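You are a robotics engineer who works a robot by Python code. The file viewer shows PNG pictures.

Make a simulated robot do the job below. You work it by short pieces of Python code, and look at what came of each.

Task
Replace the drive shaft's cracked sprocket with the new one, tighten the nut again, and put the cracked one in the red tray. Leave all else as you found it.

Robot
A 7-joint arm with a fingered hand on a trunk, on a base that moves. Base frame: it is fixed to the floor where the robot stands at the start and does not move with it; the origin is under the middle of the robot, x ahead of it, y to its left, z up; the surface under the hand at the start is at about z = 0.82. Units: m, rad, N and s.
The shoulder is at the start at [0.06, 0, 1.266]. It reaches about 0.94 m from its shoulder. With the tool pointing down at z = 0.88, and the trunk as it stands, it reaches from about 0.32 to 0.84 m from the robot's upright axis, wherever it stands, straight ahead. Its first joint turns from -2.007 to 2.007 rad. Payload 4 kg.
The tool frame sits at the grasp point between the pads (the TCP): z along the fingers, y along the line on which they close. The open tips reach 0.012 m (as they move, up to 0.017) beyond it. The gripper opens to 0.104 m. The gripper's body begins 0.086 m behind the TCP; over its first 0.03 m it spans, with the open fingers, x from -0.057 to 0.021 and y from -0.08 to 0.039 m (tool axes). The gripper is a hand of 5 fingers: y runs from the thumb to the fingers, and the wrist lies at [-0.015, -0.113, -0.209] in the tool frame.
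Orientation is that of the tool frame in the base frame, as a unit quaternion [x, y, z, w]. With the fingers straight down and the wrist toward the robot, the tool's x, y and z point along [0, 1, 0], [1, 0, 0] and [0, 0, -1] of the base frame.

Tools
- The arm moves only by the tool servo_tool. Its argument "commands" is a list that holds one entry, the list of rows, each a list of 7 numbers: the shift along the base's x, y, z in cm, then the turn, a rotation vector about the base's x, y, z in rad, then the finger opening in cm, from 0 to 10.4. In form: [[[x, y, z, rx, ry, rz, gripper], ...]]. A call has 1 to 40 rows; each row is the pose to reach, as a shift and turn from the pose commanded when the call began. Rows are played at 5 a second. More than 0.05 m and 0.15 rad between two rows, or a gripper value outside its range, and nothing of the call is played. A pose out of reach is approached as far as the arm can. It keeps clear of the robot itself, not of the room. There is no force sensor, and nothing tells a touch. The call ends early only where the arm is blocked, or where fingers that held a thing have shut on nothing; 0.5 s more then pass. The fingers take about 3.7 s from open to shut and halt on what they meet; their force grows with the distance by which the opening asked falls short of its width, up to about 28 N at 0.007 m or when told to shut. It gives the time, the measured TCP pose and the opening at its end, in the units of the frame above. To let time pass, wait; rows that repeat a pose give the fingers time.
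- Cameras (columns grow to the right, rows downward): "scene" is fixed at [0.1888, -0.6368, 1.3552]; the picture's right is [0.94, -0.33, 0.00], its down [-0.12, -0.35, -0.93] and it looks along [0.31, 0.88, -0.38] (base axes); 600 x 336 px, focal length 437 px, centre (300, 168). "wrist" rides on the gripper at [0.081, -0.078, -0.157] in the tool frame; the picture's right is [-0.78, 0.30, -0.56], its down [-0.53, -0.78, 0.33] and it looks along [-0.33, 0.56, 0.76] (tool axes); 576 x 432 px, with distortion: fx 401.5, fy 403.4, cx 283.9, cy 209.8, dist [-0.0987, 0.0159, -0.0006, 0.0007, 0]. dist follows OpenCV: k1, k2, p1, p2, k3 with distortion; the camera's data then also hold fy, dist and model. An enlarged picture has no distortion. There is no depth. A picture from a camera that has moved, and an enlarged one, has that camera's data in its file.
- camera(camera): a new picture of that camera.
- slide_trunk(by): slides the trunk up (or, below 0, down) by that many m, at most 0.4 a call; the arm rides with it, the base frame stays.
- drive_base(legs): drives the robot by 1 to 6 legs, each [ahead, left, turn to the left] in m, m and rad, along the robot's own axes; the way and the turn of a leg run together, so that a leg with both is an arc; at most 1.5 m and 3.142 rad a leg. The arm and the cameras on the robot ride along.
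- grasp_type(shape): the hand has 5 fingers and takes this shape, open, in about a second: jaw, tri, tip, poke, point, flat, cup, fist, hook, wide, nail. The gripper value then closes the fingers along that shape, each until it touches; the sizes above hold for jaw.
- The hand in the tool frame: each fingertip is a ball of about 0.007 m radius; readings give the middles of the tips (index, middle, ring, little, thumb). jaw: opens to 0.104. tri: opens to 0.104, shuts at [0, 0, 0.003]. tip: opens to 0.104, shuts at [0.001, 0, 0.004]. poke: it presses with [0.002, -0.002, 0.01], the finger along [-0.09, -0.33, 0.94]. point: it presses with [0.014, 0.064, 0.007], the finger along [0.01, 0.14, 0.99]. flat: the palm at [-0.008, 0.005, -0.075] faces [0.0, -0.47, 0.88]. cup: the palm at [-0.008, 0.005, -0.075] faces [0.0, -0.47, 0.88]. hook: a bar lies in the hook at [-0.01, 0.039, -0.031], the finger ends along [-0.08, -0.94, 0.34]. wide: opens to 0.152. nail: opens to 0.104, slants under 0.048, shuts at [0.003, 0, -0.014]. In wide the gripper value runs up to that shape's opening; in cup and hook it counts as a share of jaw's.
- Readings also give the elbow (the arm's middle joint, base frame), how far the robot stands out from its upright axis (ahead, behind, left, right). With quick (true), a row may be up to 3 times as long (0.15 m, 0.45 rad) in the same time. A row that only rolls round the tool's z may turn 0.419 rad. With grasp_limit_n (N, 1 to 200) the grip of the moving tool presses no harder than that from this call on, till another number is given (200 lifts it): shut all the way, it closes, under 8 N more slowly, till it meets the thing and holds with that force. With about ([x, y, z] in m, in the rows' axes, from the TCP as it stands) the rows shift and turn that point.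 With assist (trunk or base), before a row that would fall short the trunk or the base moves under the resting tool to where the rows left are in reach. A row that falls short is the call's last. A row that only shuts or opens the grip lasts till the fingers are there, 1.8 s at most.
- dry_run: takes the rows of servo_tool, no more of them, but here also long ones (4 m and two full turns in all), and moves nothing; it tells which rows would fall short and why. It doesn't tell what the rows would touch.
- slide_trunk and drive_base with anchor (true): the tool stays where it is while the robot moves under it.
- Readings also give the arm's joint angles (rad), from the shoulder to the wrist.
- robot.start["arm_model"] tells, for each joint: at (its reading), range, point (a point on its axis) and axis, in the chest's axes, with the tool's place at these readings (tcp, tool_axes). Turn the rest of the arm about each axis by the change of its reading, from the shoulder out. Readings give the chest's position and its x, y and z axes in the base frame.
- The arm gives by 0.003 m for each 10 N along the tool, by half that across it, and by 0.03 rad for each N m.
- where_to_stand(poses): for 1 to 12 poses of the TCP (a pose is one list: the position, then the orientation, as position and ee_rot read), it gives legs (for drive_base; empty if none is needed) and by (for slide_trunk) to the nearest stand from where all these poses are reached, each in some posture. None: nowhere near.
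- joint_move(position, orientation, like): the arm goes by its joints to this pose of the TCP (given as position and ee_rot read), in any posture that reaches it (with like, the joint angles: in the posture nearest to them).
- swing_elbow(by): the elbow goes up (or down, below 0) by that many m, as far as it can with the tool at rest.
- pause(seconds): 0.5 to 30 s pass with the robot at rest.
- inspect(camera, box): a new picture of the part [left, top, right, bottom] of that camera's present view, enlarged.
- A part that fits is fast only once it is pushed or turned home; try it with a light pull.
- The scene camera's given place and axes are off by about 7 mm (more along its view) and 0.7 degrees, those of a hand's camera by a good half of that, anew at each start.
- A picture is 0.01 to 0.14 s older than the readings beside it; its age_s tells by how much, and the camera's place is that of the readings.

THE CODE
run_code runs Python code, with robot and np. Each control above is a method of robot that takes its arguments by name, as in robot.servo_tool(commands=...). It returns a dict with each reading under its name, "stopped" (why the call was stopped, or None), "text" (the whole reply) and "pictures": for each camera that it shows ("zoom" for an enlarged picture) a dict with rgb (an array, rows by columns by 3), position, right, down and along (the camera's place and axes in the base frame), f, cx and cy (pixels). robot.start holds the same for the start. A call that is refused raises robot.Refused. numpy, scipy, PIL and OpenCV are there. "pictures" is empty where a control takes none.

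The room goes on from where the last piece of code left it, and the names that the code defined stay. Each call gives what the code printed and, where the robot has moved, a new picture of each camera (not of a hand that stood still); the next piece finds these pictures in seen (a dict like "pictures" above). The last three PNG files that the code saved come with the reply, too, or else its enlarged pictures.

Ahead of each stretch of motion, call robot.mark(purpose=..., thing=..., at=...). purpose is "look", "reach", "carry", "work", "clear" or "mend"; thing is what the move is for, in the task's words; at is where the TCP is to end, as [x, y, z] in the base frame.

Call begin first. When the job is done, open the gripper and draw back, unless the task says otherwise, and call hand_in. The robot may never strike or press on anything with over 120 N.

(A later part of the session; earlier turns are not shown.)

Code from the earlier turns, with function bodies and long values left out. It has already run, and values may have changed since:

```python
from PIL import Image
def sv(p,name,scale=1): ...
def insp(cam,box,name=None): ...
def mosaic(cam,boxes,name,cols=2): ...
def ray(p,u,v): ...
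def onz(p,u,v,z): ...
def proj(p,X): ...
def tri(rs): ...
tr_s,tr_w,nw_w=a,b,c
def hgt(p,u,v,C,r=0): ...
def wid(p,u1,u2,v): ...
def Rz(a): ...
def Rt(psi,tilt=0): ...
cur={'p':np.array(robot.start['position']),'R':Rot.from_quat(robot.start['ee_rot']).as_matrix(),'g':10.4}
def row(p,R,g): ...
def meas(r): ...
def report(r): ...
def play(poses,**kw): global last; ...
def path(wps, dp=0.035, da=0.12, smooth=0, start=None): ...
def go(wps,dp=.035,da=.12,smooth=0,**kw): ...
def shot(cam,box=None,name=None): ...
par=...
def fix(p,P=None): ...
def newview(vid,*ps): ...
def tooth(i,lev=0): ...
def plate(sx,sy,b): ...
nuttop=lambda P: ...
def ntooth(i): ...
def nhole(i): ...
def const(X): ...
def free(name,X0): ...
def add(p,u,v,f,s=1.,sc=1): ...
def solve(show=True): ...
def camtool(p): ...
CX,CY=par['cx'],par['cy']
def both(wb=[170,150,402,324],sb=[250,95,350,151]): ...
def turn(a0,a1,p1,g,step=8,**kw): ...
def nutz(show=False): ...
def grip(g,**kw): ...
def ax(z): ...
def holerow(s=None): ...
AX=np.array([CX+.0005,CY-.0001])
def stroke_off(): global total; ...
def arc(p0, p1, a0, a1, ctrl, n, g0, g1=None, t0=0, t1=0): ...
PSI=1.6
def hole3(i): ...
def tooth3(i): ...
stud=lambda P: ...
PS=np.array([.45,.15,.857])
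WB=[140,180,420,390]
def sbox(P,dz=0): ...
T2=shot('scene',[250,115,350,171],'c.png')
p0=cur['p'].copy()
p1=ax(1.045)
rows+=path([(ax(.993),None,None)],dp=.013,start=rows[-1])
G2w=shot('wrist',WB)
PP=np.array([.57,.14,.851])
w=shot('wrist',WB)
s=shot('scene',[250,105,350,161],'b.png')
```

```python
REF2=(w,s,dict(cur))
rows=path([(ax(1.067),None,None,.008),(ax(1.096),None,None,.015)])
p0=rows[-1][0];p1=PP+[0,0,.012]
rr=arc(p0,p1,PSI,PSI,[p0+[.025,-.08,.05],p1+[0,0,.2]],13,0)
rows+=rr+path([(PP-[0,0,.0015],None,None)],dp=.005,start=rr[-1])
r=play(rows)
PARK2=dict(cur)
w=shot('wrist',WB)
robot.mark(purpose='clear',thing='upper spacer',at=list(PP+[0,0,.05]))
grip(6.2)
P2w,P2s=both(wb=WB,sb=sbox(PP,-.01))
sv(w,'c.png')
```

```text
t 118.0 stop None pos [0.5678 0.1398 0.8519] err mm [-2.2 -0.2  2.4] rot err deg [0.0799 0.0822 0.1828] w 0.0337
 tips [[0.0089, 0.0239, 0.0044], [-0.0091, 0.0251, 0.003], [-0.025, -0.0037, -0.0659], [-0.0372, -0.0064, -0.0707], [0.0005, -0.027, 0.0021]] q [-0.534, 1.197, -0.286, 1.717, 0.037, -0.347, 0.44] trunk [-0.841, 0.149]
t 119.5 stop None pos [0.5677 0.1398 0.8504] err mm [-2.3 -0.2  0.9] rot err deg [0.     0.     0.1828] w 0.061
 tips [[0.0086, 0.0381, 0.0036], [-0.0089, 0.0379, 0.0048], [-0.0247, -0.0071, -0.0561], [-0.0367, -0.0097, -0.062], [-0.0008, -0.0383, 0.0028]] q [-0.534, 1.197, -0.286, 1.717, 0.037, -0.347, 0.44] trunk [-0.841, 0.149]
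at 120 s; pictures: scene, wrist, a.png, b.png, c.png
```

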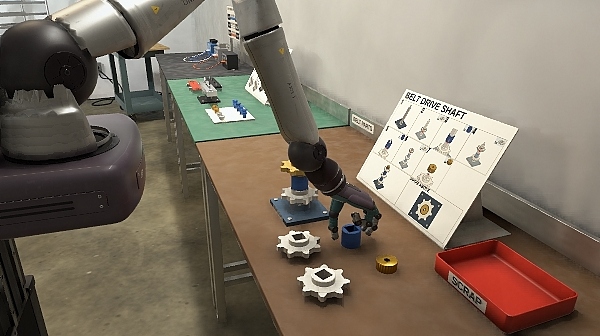

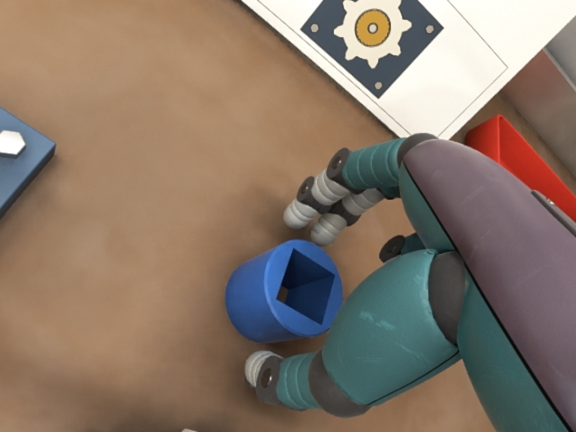

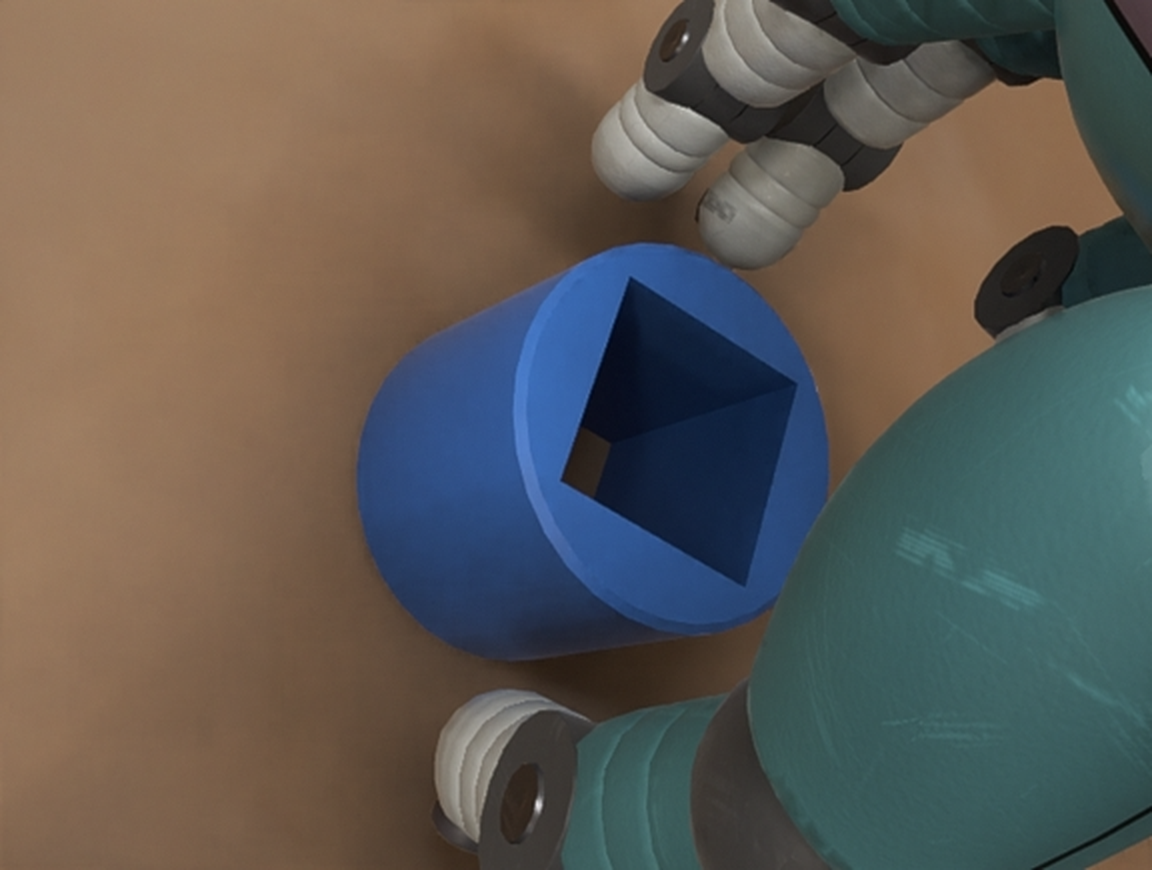

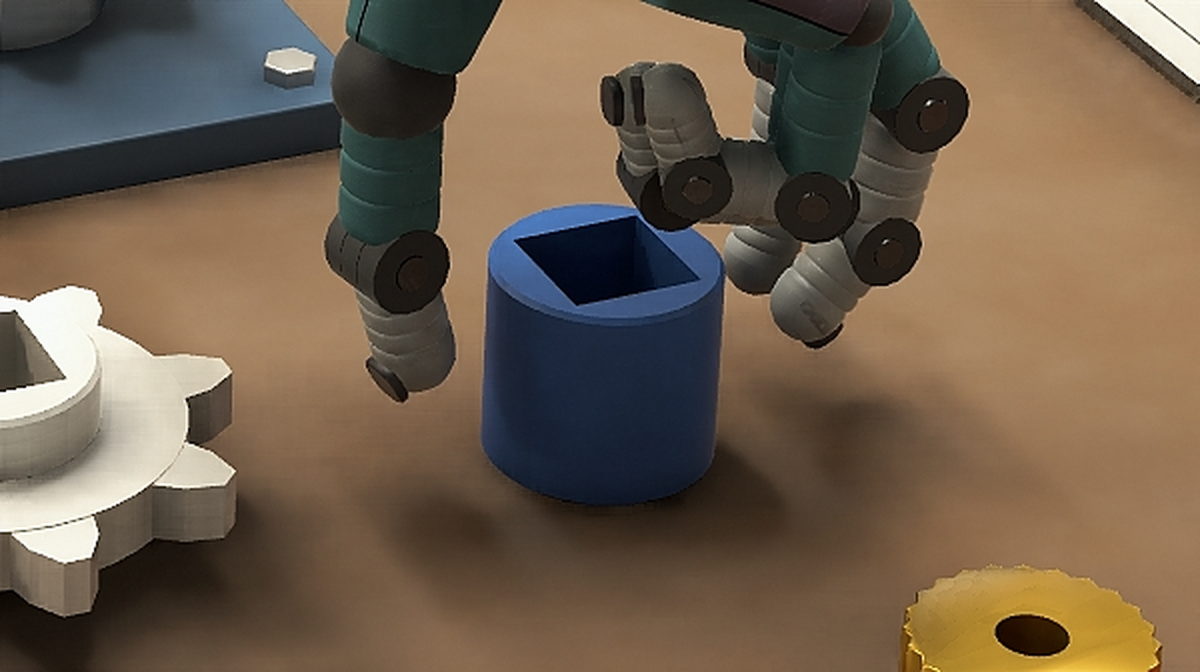

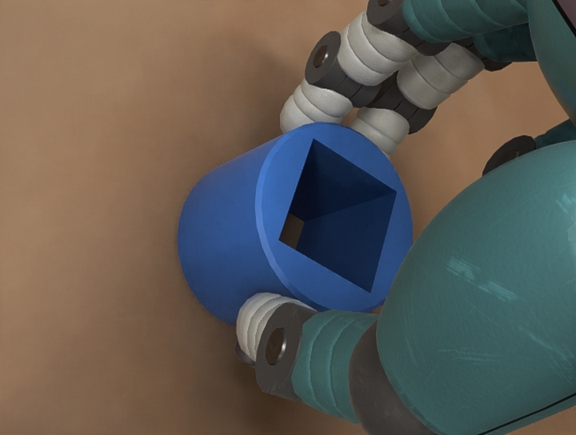

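```python
TILT=27
def tcp_for(pinch,R,off=(.0005,0,.0035)): return np.array(pinch)-R@np.array(off)
Rg=Rt(PSI,TILT)
ZD2=par['zd3']-par['pitch'];print(ZD2)
PG=tcp_for(ax(ZD2+.0075-.001),Rg);print(PG)
robot.mark(purpose='reach',thing='cracked sprocket',at=list(PG))
p0=cur['p'].copy();p1=np.array([.513,.265,.992])
rows=path([(p0+[0,0,.035],None,None)],dp=.018)
p0=rows[-1][0]
rows+=arc(p0,p1,PSI,PSI,[p0+[0,0,.08],p1+[.008,-.06,.005]],8,6.2,8.5,0,TILT)
print(robot.dry_run(commands=[[row(*q) for q in rows]+[row(PG,Rg,6.2),row(PG+[0,0,.15],Rg,6.2),row([.77,-.1,.95],Rt(-25,TILT),6.2),row([.77,-.1,.855],Rt(-25,TILT),6.2),row([.449,.006,.9],Rt(21,TILT),6.2),row([.449,.006,.855],Rt(21,TILT),6.2)]])['text'])
r=play(rows)
r=robot.grasp_type(shape='tip');last=r;print(r['text'])
w=shot('wrist',None,'a.png');s=shot('scene',[235,105,385,189],'b.png')
```

```text
0.949726577200386
[0.5107 0.3272 0.9591]
every row is in reach
fingertips at the last pose, as now bent (base frame): [[0.48, 0.029, 0.856], [0.485, 0.014, 0.848], [0.458, -0.041, 0.894], [0.462, -0.053, 0.894], [0.411, -0.007, 0.853]]
t 122.1 stop None pos [0.5116 0.2655 0.9923] err mm [-1.4  0.5  0.3] rot err deg [ 0.0742 -0.2796 -0.0842] w 0.084
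 tips [[0.0092, 0.0497, 0.0037], [-0.009, 0.0503, 0.0044], [-0.0247, -0.0071, -0.0561], [-0.0367, -0.0097, -0.062], [-0.0002, -0.0515, 0.0031]] q [-0.321, 0.815, 0.115, 1.991, -0.136, -0.438, 0.648] trunk [-0.841, 0.149]
t: 123.0
position: [0.5126, 0.2643, 0.9921]
ee_rot: [0.678, 0.697, 0.165, -0.166]
width: 0.1042
shape: tip
fingertips: [[0.002, 0.0594, 0.0011], [-0.0097, -0.0035, -0.0437], [-0.0247, -0.0071, -0.0561], [-0.0367, -0.0097, -0.062], [-0.0004, -0.0607, 0.0026]]
joint angles: [-0.319, 0.815, 0.117, 1.988, -0.138, -0.436, 0.649]
elbow: [0.3005, 0.0817, 1.5023]
trunk travel left (down, up): [-0.841, 0.149]
robot x, y, heading: [0.0024, 0.0019, -0.001]
stands out: [0.58, 0.276, 0.278, 0.276]
chest position: [0.0021, 0.0015, 1.261]
chest axes: [[1.0, 0.0, -0.0015], [0.0, 1.0, -0.0013], [0.0015, 0.0013, 1.0]]
at 123 s; pictures: scene, wrist, a.png, b.png
```

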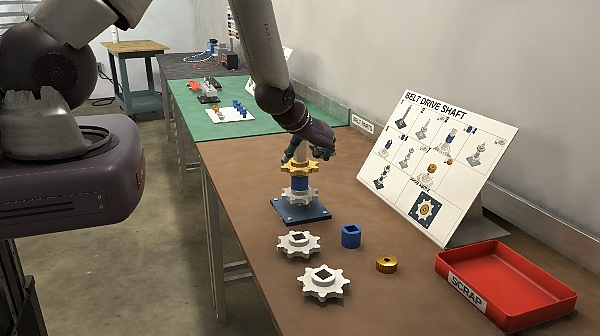

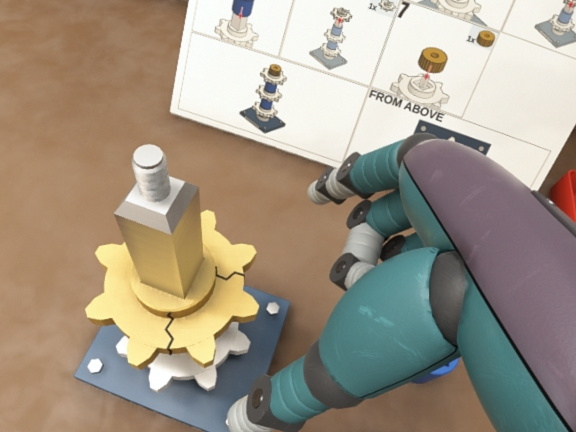

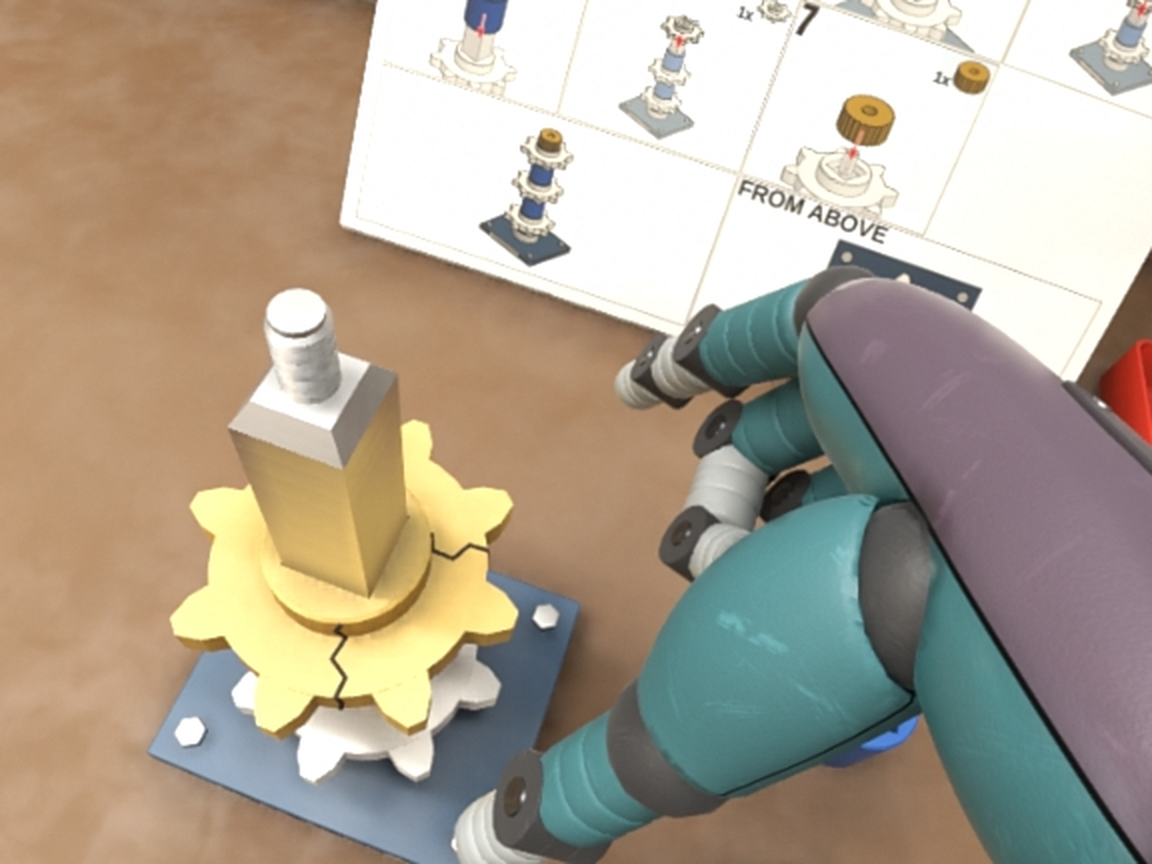

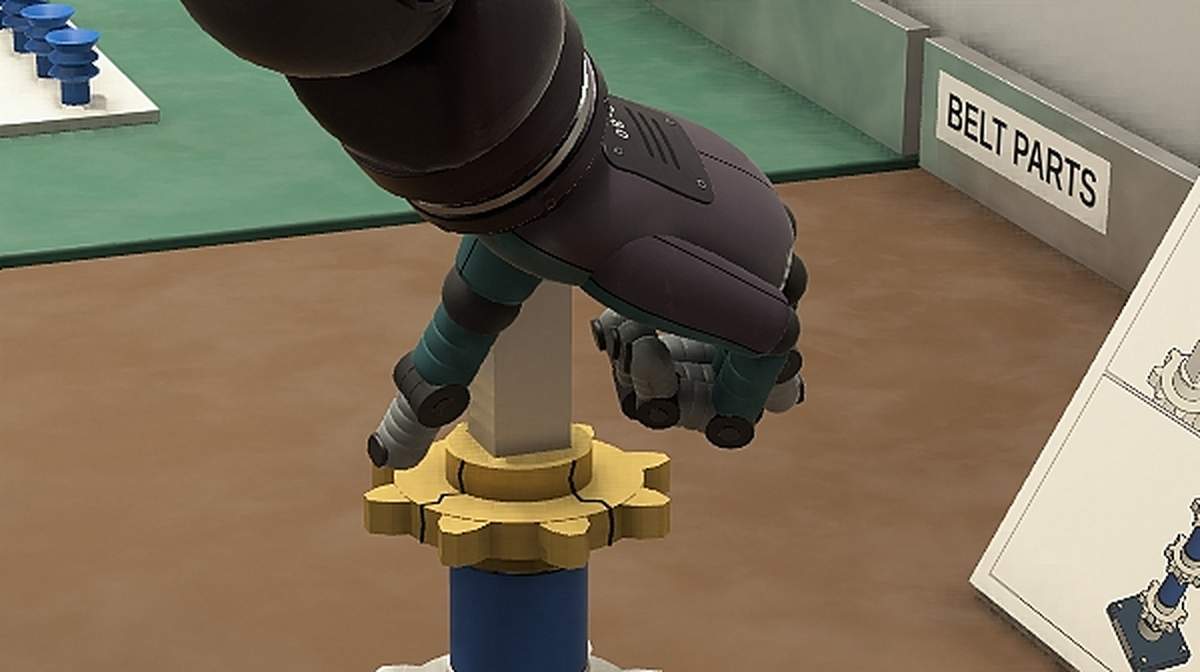

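```python
E1w=shot('wrist',[20,130,356,382],'c.png')
print(proj(fix(E1w),[stud(par)]+[tooth(i,1)(par) for i in range(8)])*2)
TILT=31;Rg=Rt(PSI,TILT)
PG=tcp_for(ax(ZD2+.0075),Rg);print(PG)
p0=cur['p'].copy()
rows=arc(p0,PG+[0,0,.006],PSI,PSI,[p0+[0,.03,0],PG+[0,-.003,.025]],7,10.0,6.6,27,TILT)+[(PG,Rg,6.4)]
r=play(rows)
w=shot('wrist',[150,110,486,362],'a.png');s=shot('scene',[250,130,350,186],'b.png')
```

```text
[[465.0438  83.4815]
 [673.3551 271.7093]
 [468.8424 270.2446]
 [292.4182 397.8524]
 [249.9542 610.7874]
 [405.5959 778.9769]
 [662.2045 765.663 ]
 [827.0037 592.4336]
 [817.7897 393.8656]]
[0.5107 0.327  0.96  ]
t 125.3 stop None pos [0.5098 0.3268 0.9613] err mm [-0.8721 -0.2024  1.3309] rot err deg [ 0.1772  0.0812 -0.0645] w 0.0629
 tips [[-0.0004, 0.0392, 0.0043], [-0.0092, -0.0037, -0.0472], [-0.0255, -0.0074, -0.0553], [-0.0362, -0.0082, -0.0617], [0.0006, -0.04, 0.0026]] q [-0.424, 0.951, 0.134, 1.88, -0.037, -0.497, 0.654] trunk [-0.841, 0.149]
at 125 s; pictures: scene, wrist, c.png, a.png, b.png
```

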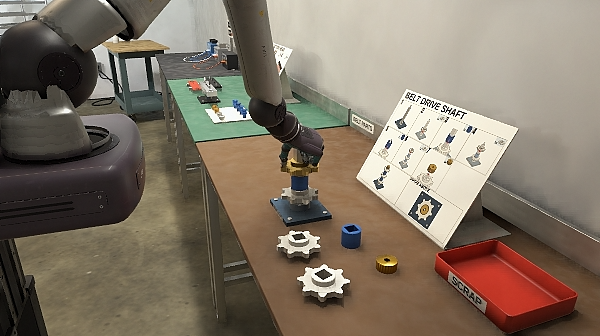

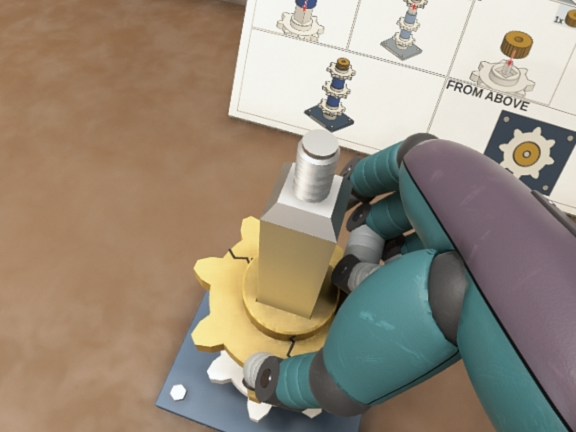

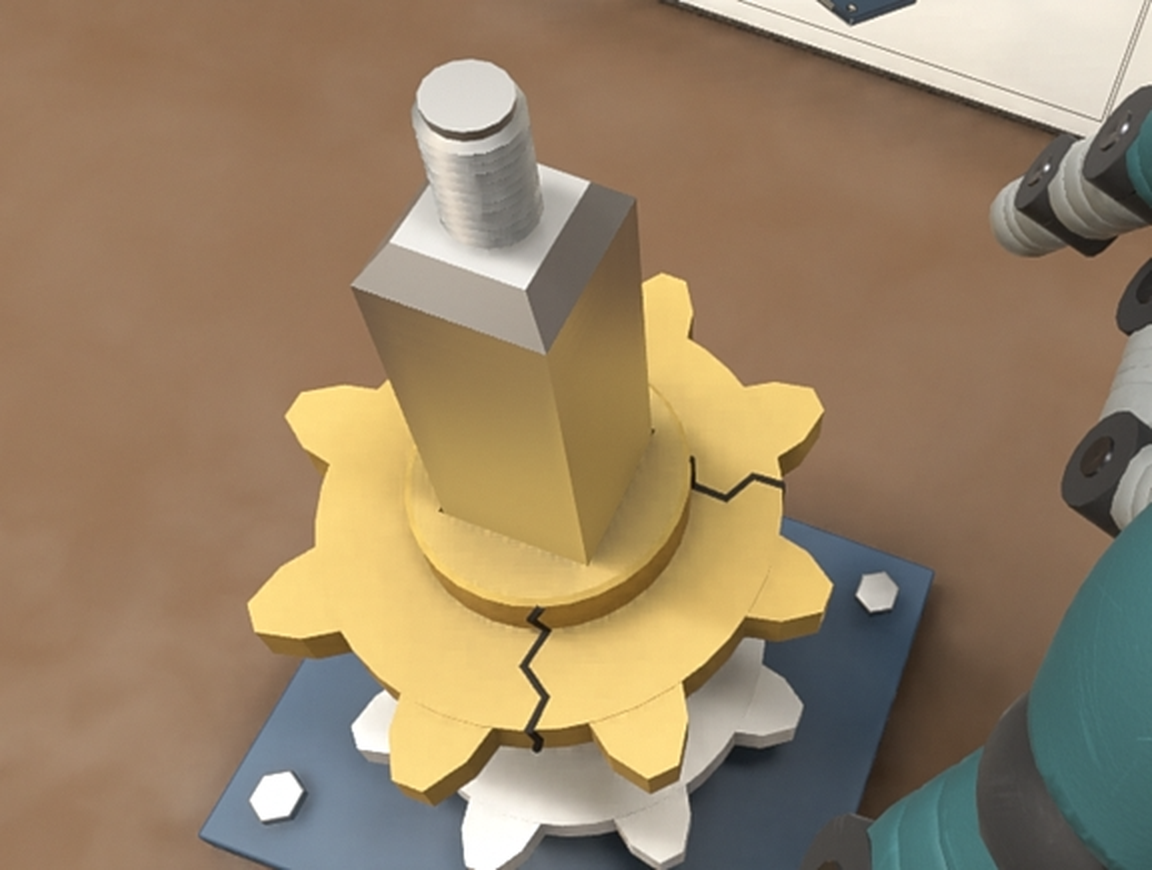

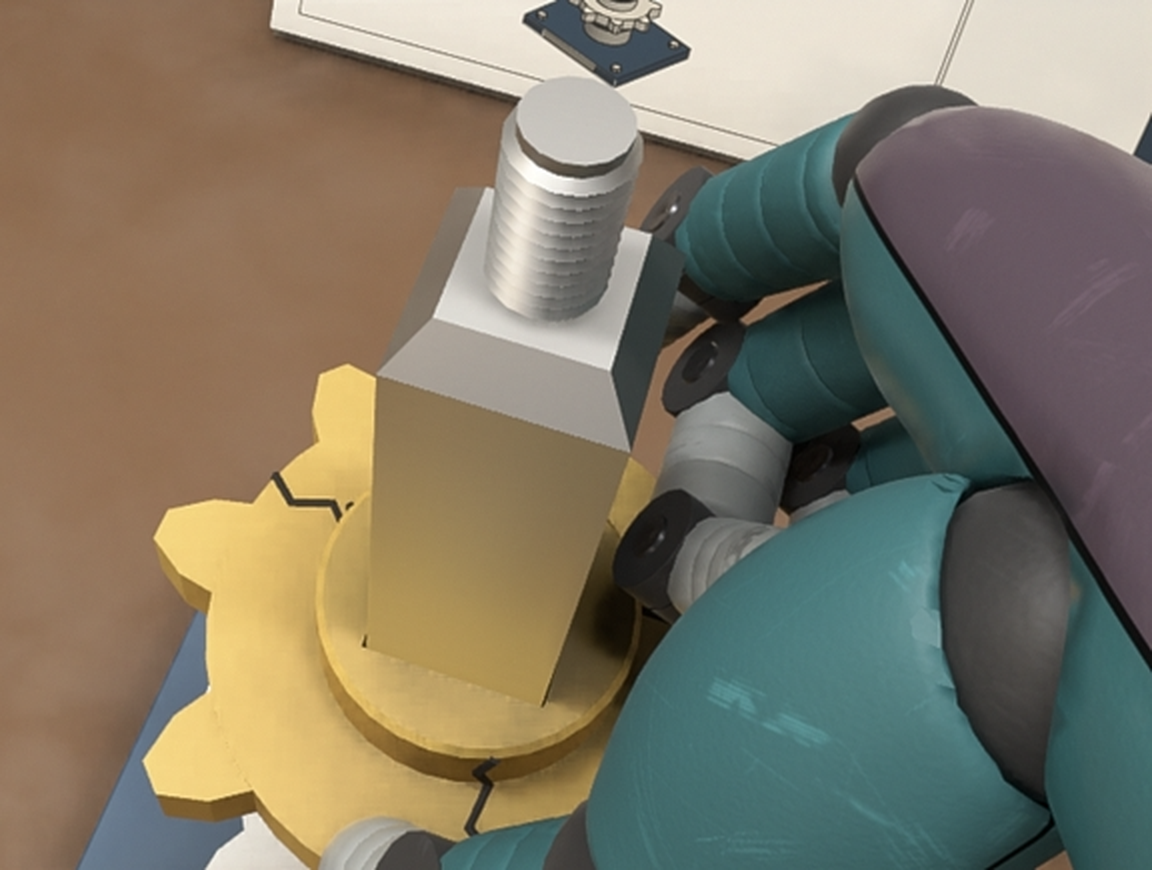

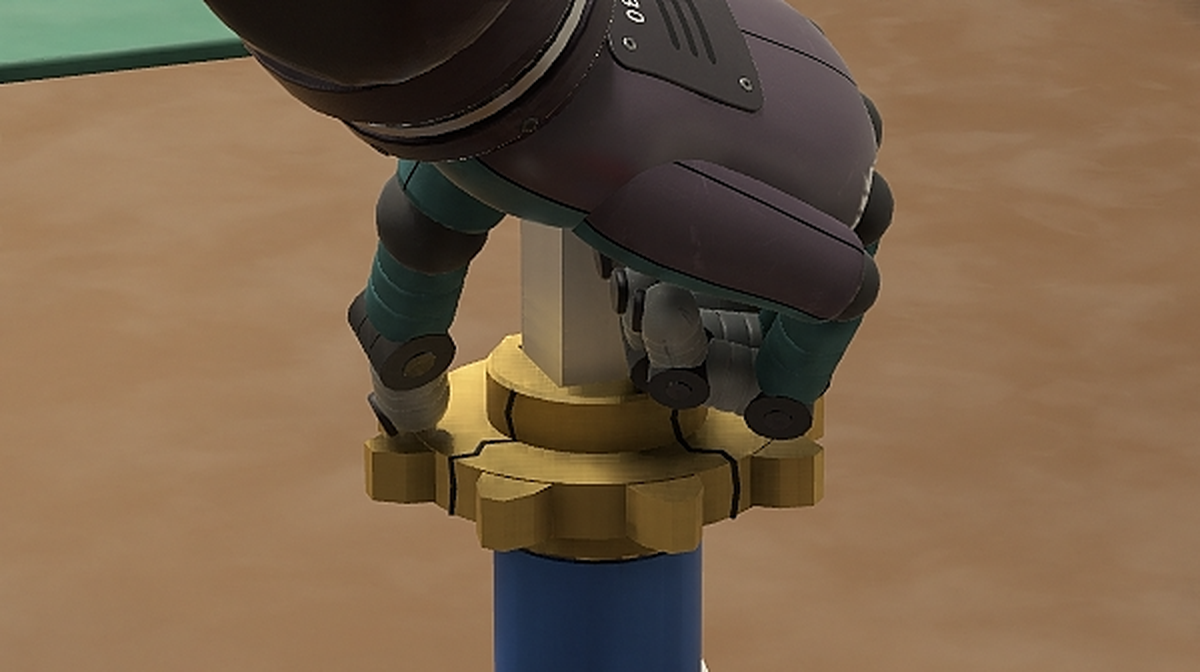

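```python
E2w=w
newview('v4',E1w);newview('v5',E2w)
par.update(rs=.0175,zsh=1.029,syaw=.028)
def sq(i): return lambda P:np.array([P['cx']+P['rs']*np.cos(P['syaw']+i*np.pi/4),P['cy']+P['rs']*np.sin(P['syaw']+i*np.pi/4),P['zsh']])
add(E1w,466,96,stud,.7,2);add(E2w,577,122,stud,.7,2)
for i,(u,v) in {3:(353,287),5:(545,353),7:(636,200)}.items(): add(E1w,u,v,sq(i),1,2)
for i,(u,v) in {1:(456,189),3:(377,375),5:(630,451)}.items(): add(E2w,u,v,sq(i),1,2)
for i,(u,v) in {0:(673,276),2:(293,405),3:(251,618),4:(408,786),5:(663,771),6:(829,599),7:(819,399)}.items(): add(E1w,u,v,tooth(i,1),1,2)
add(E1w,277,795,plate(-1,1,1),1,2);add(E1w,878,592,plate(1,-1,1),1,2)
for i,(u,v) in {3:(520,221),5:(563,254),7:(679,242)}.items(): add(T2,u,v,sq(i),1,2)
solve()
print('pinch',E2w['tp']+E2w['tR']@((E2w['tips'][0]+E2w['tips'][4])/2),[par[f'v5t{k}'] for k in range(3)])
TRAY=np.mean([tri([ray(fix(tr_s),*a),ray(fix(tr_w),*b)])[0] for a,b in [((106,88),(96,213)),((331,275),(397,398)),((531,211),(475,218)),((280,45),(219,40))]],0);print('tray',TRAY)
grip(0,grasp_limit_n=20)
WT=[150,180,430,390]
G1w=shot('wrist',WT)
robot.mark(purpose='carry',thing='cracked sprocket',at=[TRAY[0],TRAY[1],.857])
r=go([(PG+[0,0,.02],None,None)],dp=.004)
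w=shot('wrist',WT);s=shot('scene',[250,130,350,186],'b.png')
Image.fromarray(np.hstack([G1w['rgb'],w['rgb']])).save('a.png')
```

```text
cx=0.5099±0.0004; cy=0.3295±0.0004; yaw=0.0290±0.0025; znut=1.0589±0.0006; zd3=1.0260±0.0006; pitch=0.0764±0.0004; rt=0.0503±0.0001; zb=0.8354±0.0010; bx=0.0473±0.0002; by=0.0572±0.0002; zp=0.8317±0.0010; px=0.0596±0.0003; py=0.0696±0.0004; pyaw=0.0278±0.0029; nx=0.4484±0.0007; ny=0.0059±0.0008; nz=0.8563±0.0010; nyaw=0.3701±0.0032; rh=0.0182±0.0001; hub=0.0127±0.0003; st0=-0.0039±0.0023; sr0=-0.0033±0.0025; wt0=0.0028±0.0005; wr0=0.0051±0.0011; st1=0.0049±0.0025; sr1=-0.0001±0.0016; wt1=0.0009±0.0005; wr1=0.0072±0.0011; st2=-0.0002±0.0027; sr2=0.0100±0.0021; wt2=0.0031±0.0007; wr2=-0.0083±0.0021; zh3=1.0387±0.0006; yaw3=0.0639±0.0039; zstud=1.0564±0.0006; zsq=1.0340±0.0010; c3x=0.5099±0.0004; c3y=0.3296±0.0004; rs=0.0176±0.0001; zsh=1.0293±0.0006; syaw=0.0321±0.0064
res [0.2 1.1 0.6 0.9 0.3 1.5 1.  0.4 0.6 0.3 0.8 0.8 0.4 0.2 0.2 0.6 0.3 0.5 0.3 2.4 0.3 0.5 0.4 0.8 0.3 0.6 0.2 0.6 0.3 0.2 0.7 0.4 0.4 0.6 0.6 0.4 0.6
 0.4 0.1 0.1 0.2 0.3 0.3 0.2 0.3 1.6 0.9 0.9 0.6 0.4 1.2 0.7 0.6 1.1 0.4 0.8 0.5 0.4 0.3 0.7 0.2 0.1 0.6 0.3 0.3 0.1 0.5 0.3 0.7 0.3 0.3 0.4 0.3 0.5
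 0.6 0.4 0.3 0.7 0.7 0.3 1.4 0.2 0.6 0.5 1.1 0.5 0.1 1.1 0.5 0.1 0.8 0.4 0.5 0.6 0.9 1.  0.4 0.5 0.4 0.8 0.5 0.3 0.5 0.6 0.6 0.3 0.2 0.1 0.7 0.8 0.5]
pinch [0.5093 0.3287 0.9584] [np.float64(0.00014425204166414987), np.float64(-0.00015463814715016447), np.float64(0.00012016703023182704)]
tray [ 0.7677 -0.1019  0.8602]
t 126.8 stop None pos [0.5096 0.3269 0.9612] err mm [-1.0721 -0.1024  1.2309] rot err deg [ 0.1003  0.002  -0.0859] w 0.0538
 tips [[0.0012, 0.0368, 0.004], [-0.0089, -0.0038, -0.0537], [-0.0253, -0.0077, -0.0615], [-0.0358, -0.0078, -0.0689], [0.0001, -0.0361, 0.0028]] q [-0.426, 0.951, 0.134, 1.88, -0.035, -0.496, 0.654] trunk [-0.841, 0.149]
t 128.2 stop None pos [0.5102 0.3273 0.9795] err mm [-0.4721  0.2976 -0.4691] rot err deg [ 0.1003  0.002  -0.0859] w 0.0532
 tips [[0.0012, 0.0368, 0.004], [-0.0097, -0.0021, -0.0589], [-0.0245, -0.0056, -0.0647], [-0.0374, -0.0053, -0.07], [-0.0005, -0.0355, 0.0031]] q [-0.421, 0.897, 0.138, 1.897, -0.031, -0.463, 0.654] trunk [-0.841, 0.149]
at 128 s; pictures: scene, wrist, b.png, a.png
```

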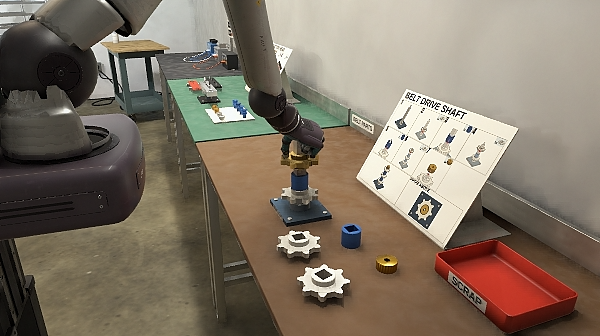

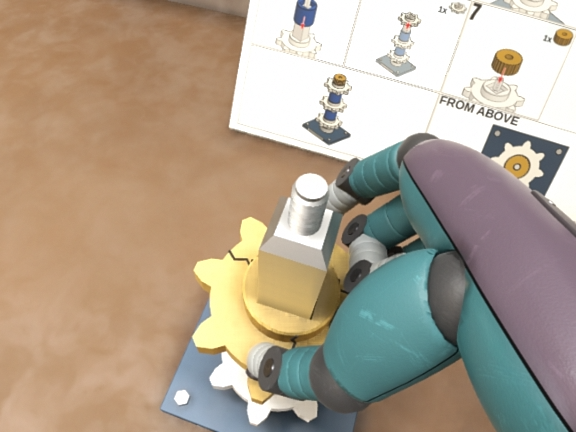

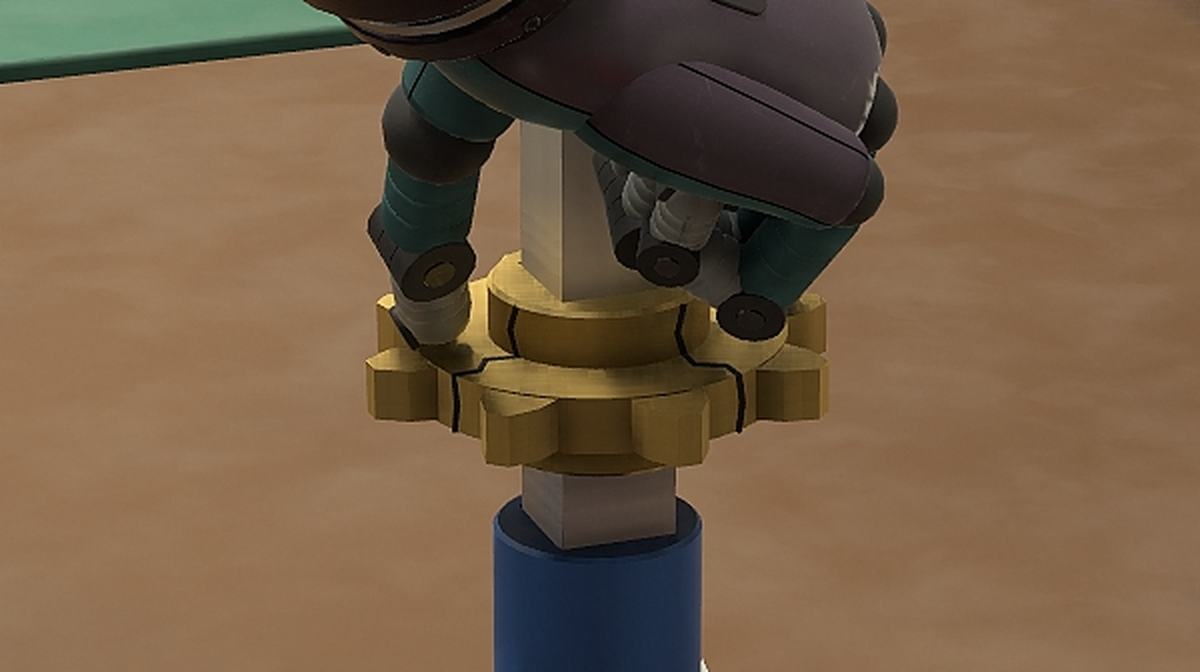

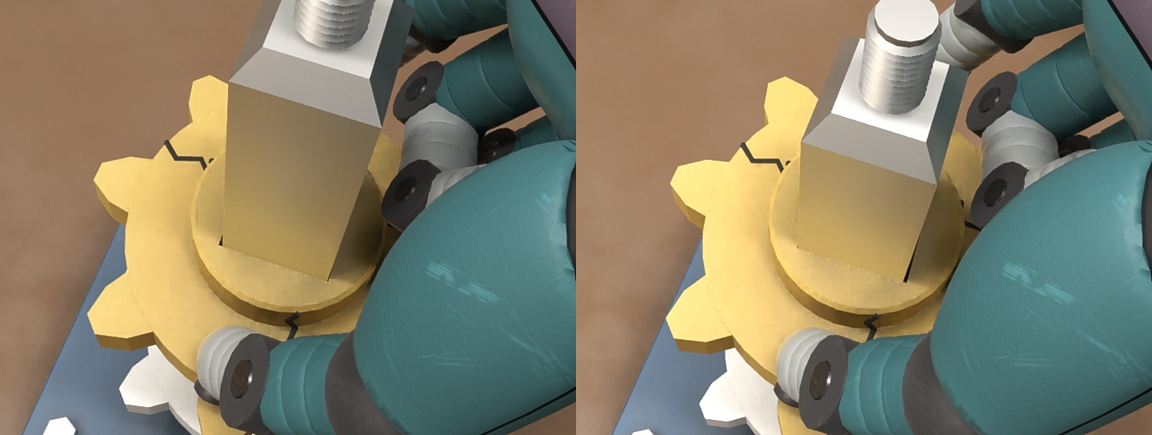

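```python
a=shot('wrist',[220,300,332,384],'a.png');b=shot('wrist',[290,170,402,254],'b.png');c=shot('scene',[275,145,325,173],'c.png')
print(last['text'])
```

```text
t: 128.2
position: [0.5102, 0.3273, 0.9795]
ee_rot: [0.672, 0.69, 0.187, -0.192]
width: 0.0532
shape: tip
fingertips: [[0.0012, 0.0368, 0.004], [-0.0097, -0.0021, -0.0589], [-0.0245, -0.0056, -0.0647], [-0.0374, -0.0053, -0.07], [-0.0005, -0.0355, 0.0031]]
joint angles: [-0.421, 0.897, 0.138, 1.897, -0.031, -0.463, 0.654]
elbow: [0.309, 0.1138, 1.4789]
joints allow a turn about the tool's z of: [3.316, -6.109]
trunk travel left (down, up): [-0.841, 0.149]
robot x, y, heading: [0.0024, 0.0019, -0.001]
stands out: [0.565, 0.276, 0.341, 0.276]
chest position: [0.0022, 0.0018, 1.261]
chest axes: [[1.0, 0.0, -0.0016], [0.0, 1.0, -0.0015], [0.0016, 0.0015, 1.0]]
at 128 s; pictures: a.png, b.png, c.png
```

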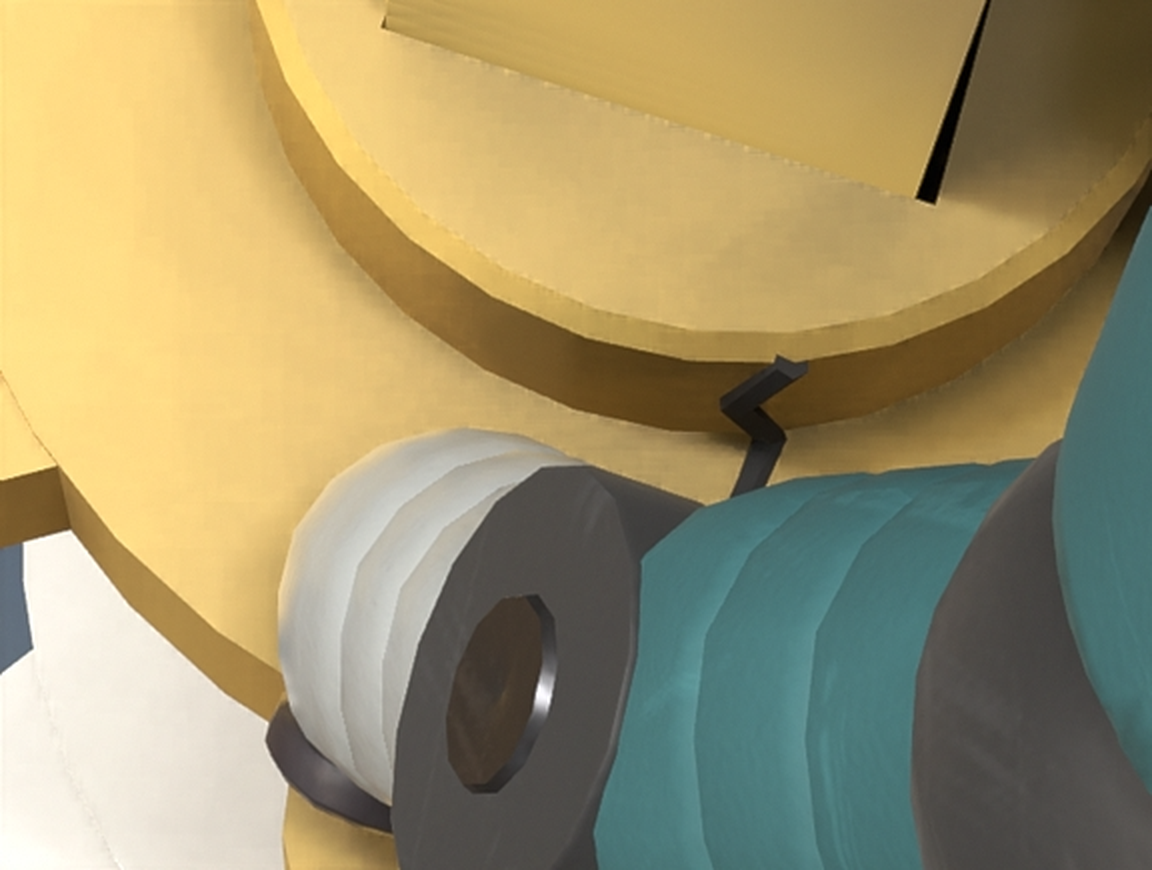

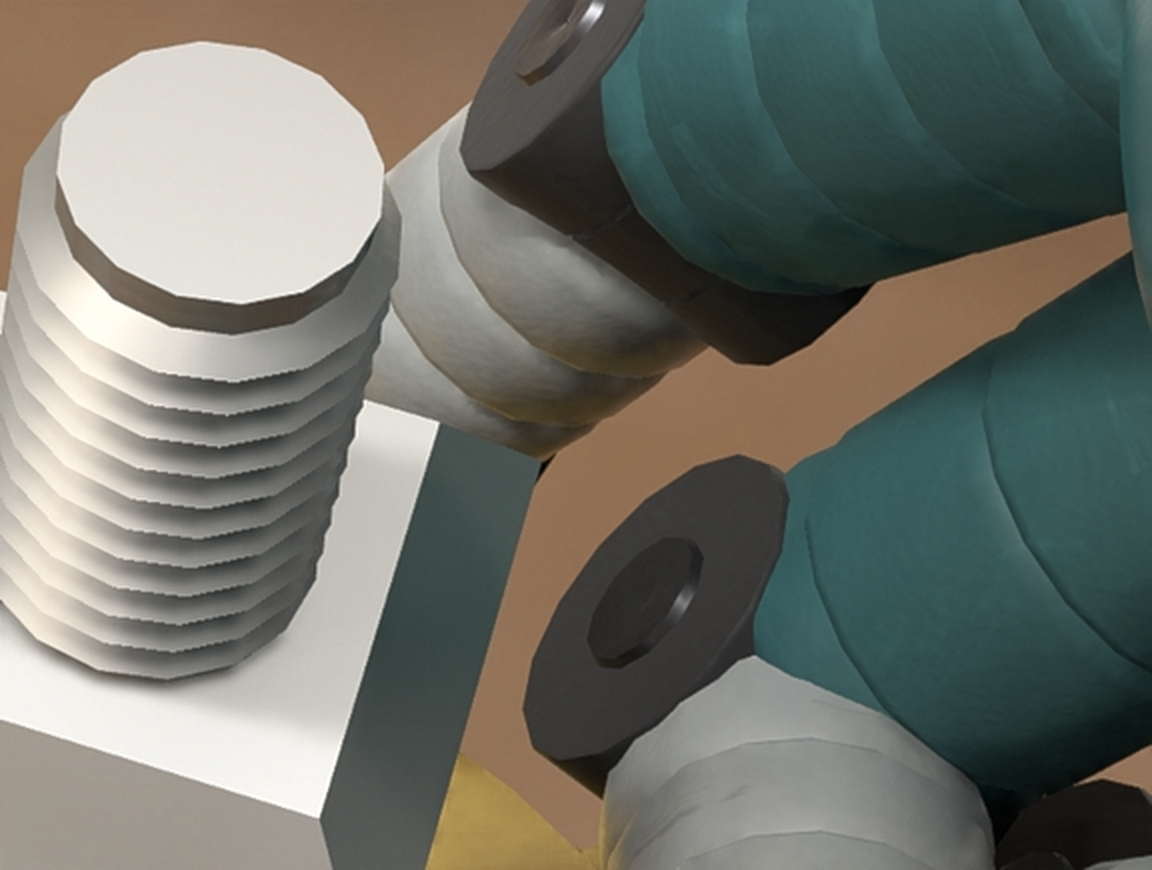

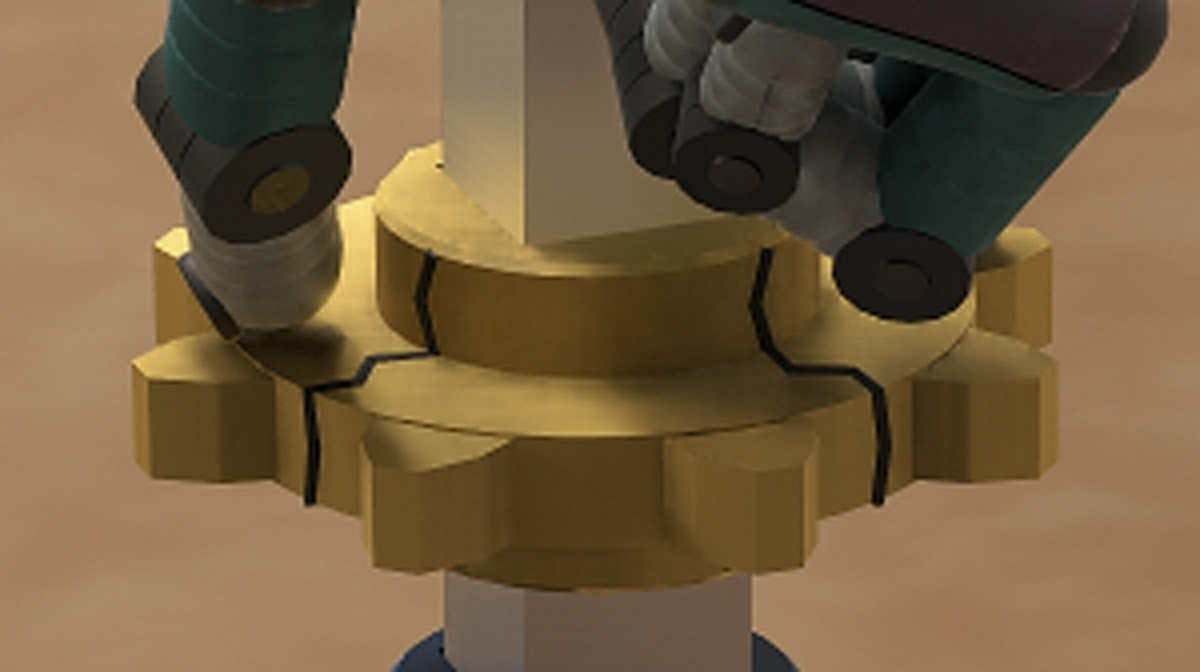

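```python
robot.mark(purpose='mend',thing='cracked sprocket',at=list(PG))
rows=path([(PG+[0,0,.0005],None,None)],dp=.005)
rows+=[(PG+[0,0,.0005],Rg,6.0),(PG+[0,.0005,.004],Rg,6.0),(PG+[0,.0005,.004],Rg,4.9)]
r=play(rows)
r=play([(PG+[0,.0005,.0003],Rg,4.9)])
a=shot('wrist',[220,280,332,364],'a.png');c=shot('scene',[250,130,350,186],'c.png')
```

```text
t 131.1 stop None pos [0.5091 0.3281 0.9659] err mm [-1.5721  0.5976  1.9309] rot err deg [ 0.1003  0.002  -0.0859] w 0.0499
 tips [[-0.0002, 0.0318, 0.0041], [-0.0091, -0.0034, -0.0468], [-0.0249, -0.0065, -0.0551], [-0.0362, -0.0084, -0.0621], [-0.0008, -0.0331, 0.0029]] q [-0.436, 0.941, 0.12, 1.881, -0.047, -0.49, 0.675] trunk [-0.841, 0.149]
t 131.7 stop None pos [0.5091 0.3283 0.9611] err mm [-1.5721  0.7976  0.8309] rot err deg [ 0.1772  0.0812 -0.0645] w 0.0498
 tips [[-0.0002, 0.0318, 0.0041], [-0.0091, -0.0034, -0.0468], [-0.0249, -0.0065, -0.0551], [-0.0362, -0.0084, -0.0621], [-0.0008, -0.0331, 0.0029]] q [-0.438, 0.949, 0.119, 1.878, -0.047, -0.496, 0.675] trunk [-0.841, 0.149]
at 132 s; pictures: scene, wrist, a.png, c.png
```

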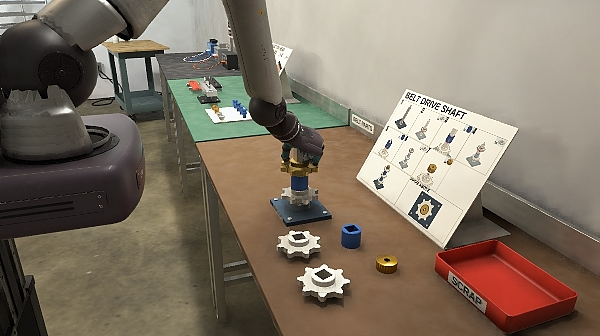

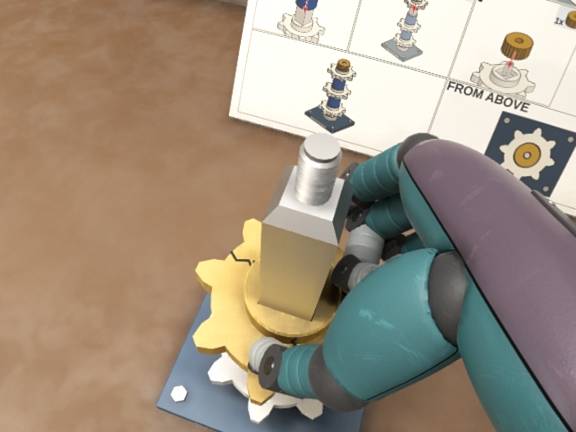

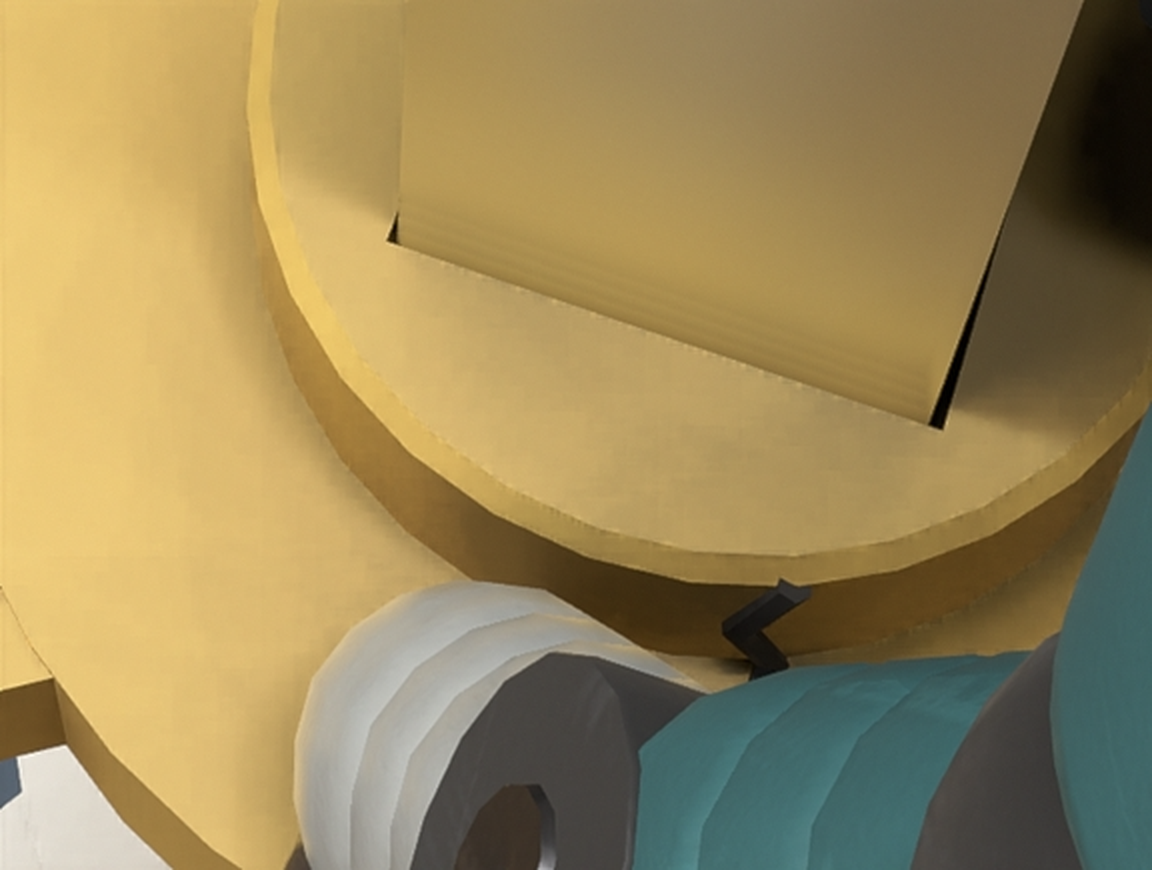

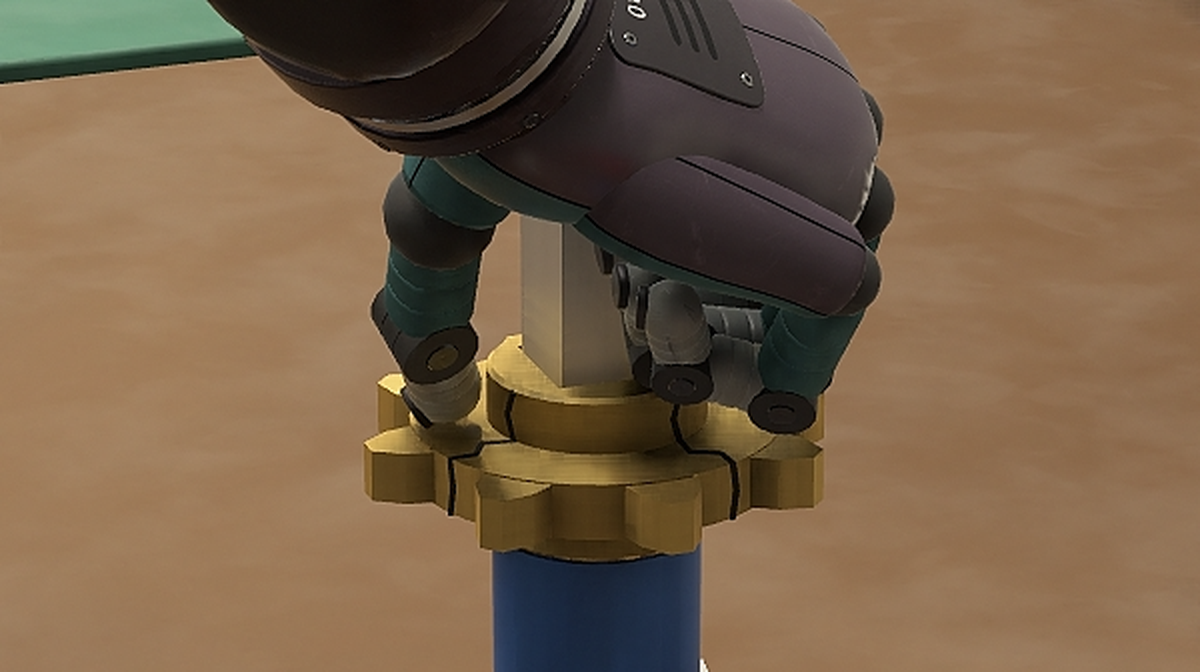

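```python
grip(0,grasp_limit_n=20)
G1w=shot('wrist',WT,'a.png');c=shot('scene',[250,130,350,186],'c.png')
```

```text
t 133.1 stop None pos [0.5089 0.3271 0.9627] err mm [-1.7721 -0.4024  2.4309] rot err deg [ 0.2807 -0.1734 -0.0506] w 0.0372
 tips [[0.0001, 0.0262, 0.0044], [-0.0095, -0.004, -0.0539], [-0.0247, -0.0073, -0.061], [-0.0359, -0.008, -0.0664], [0.0008, -0.028, 0.0028]] q [-0.438, 0.951, 0.12, 1.876, -0.047, -0.497, 0.675] trunk [-0.841, 0.149]
at 133 s; pictures: scene, wrist, a.png, c.png
```

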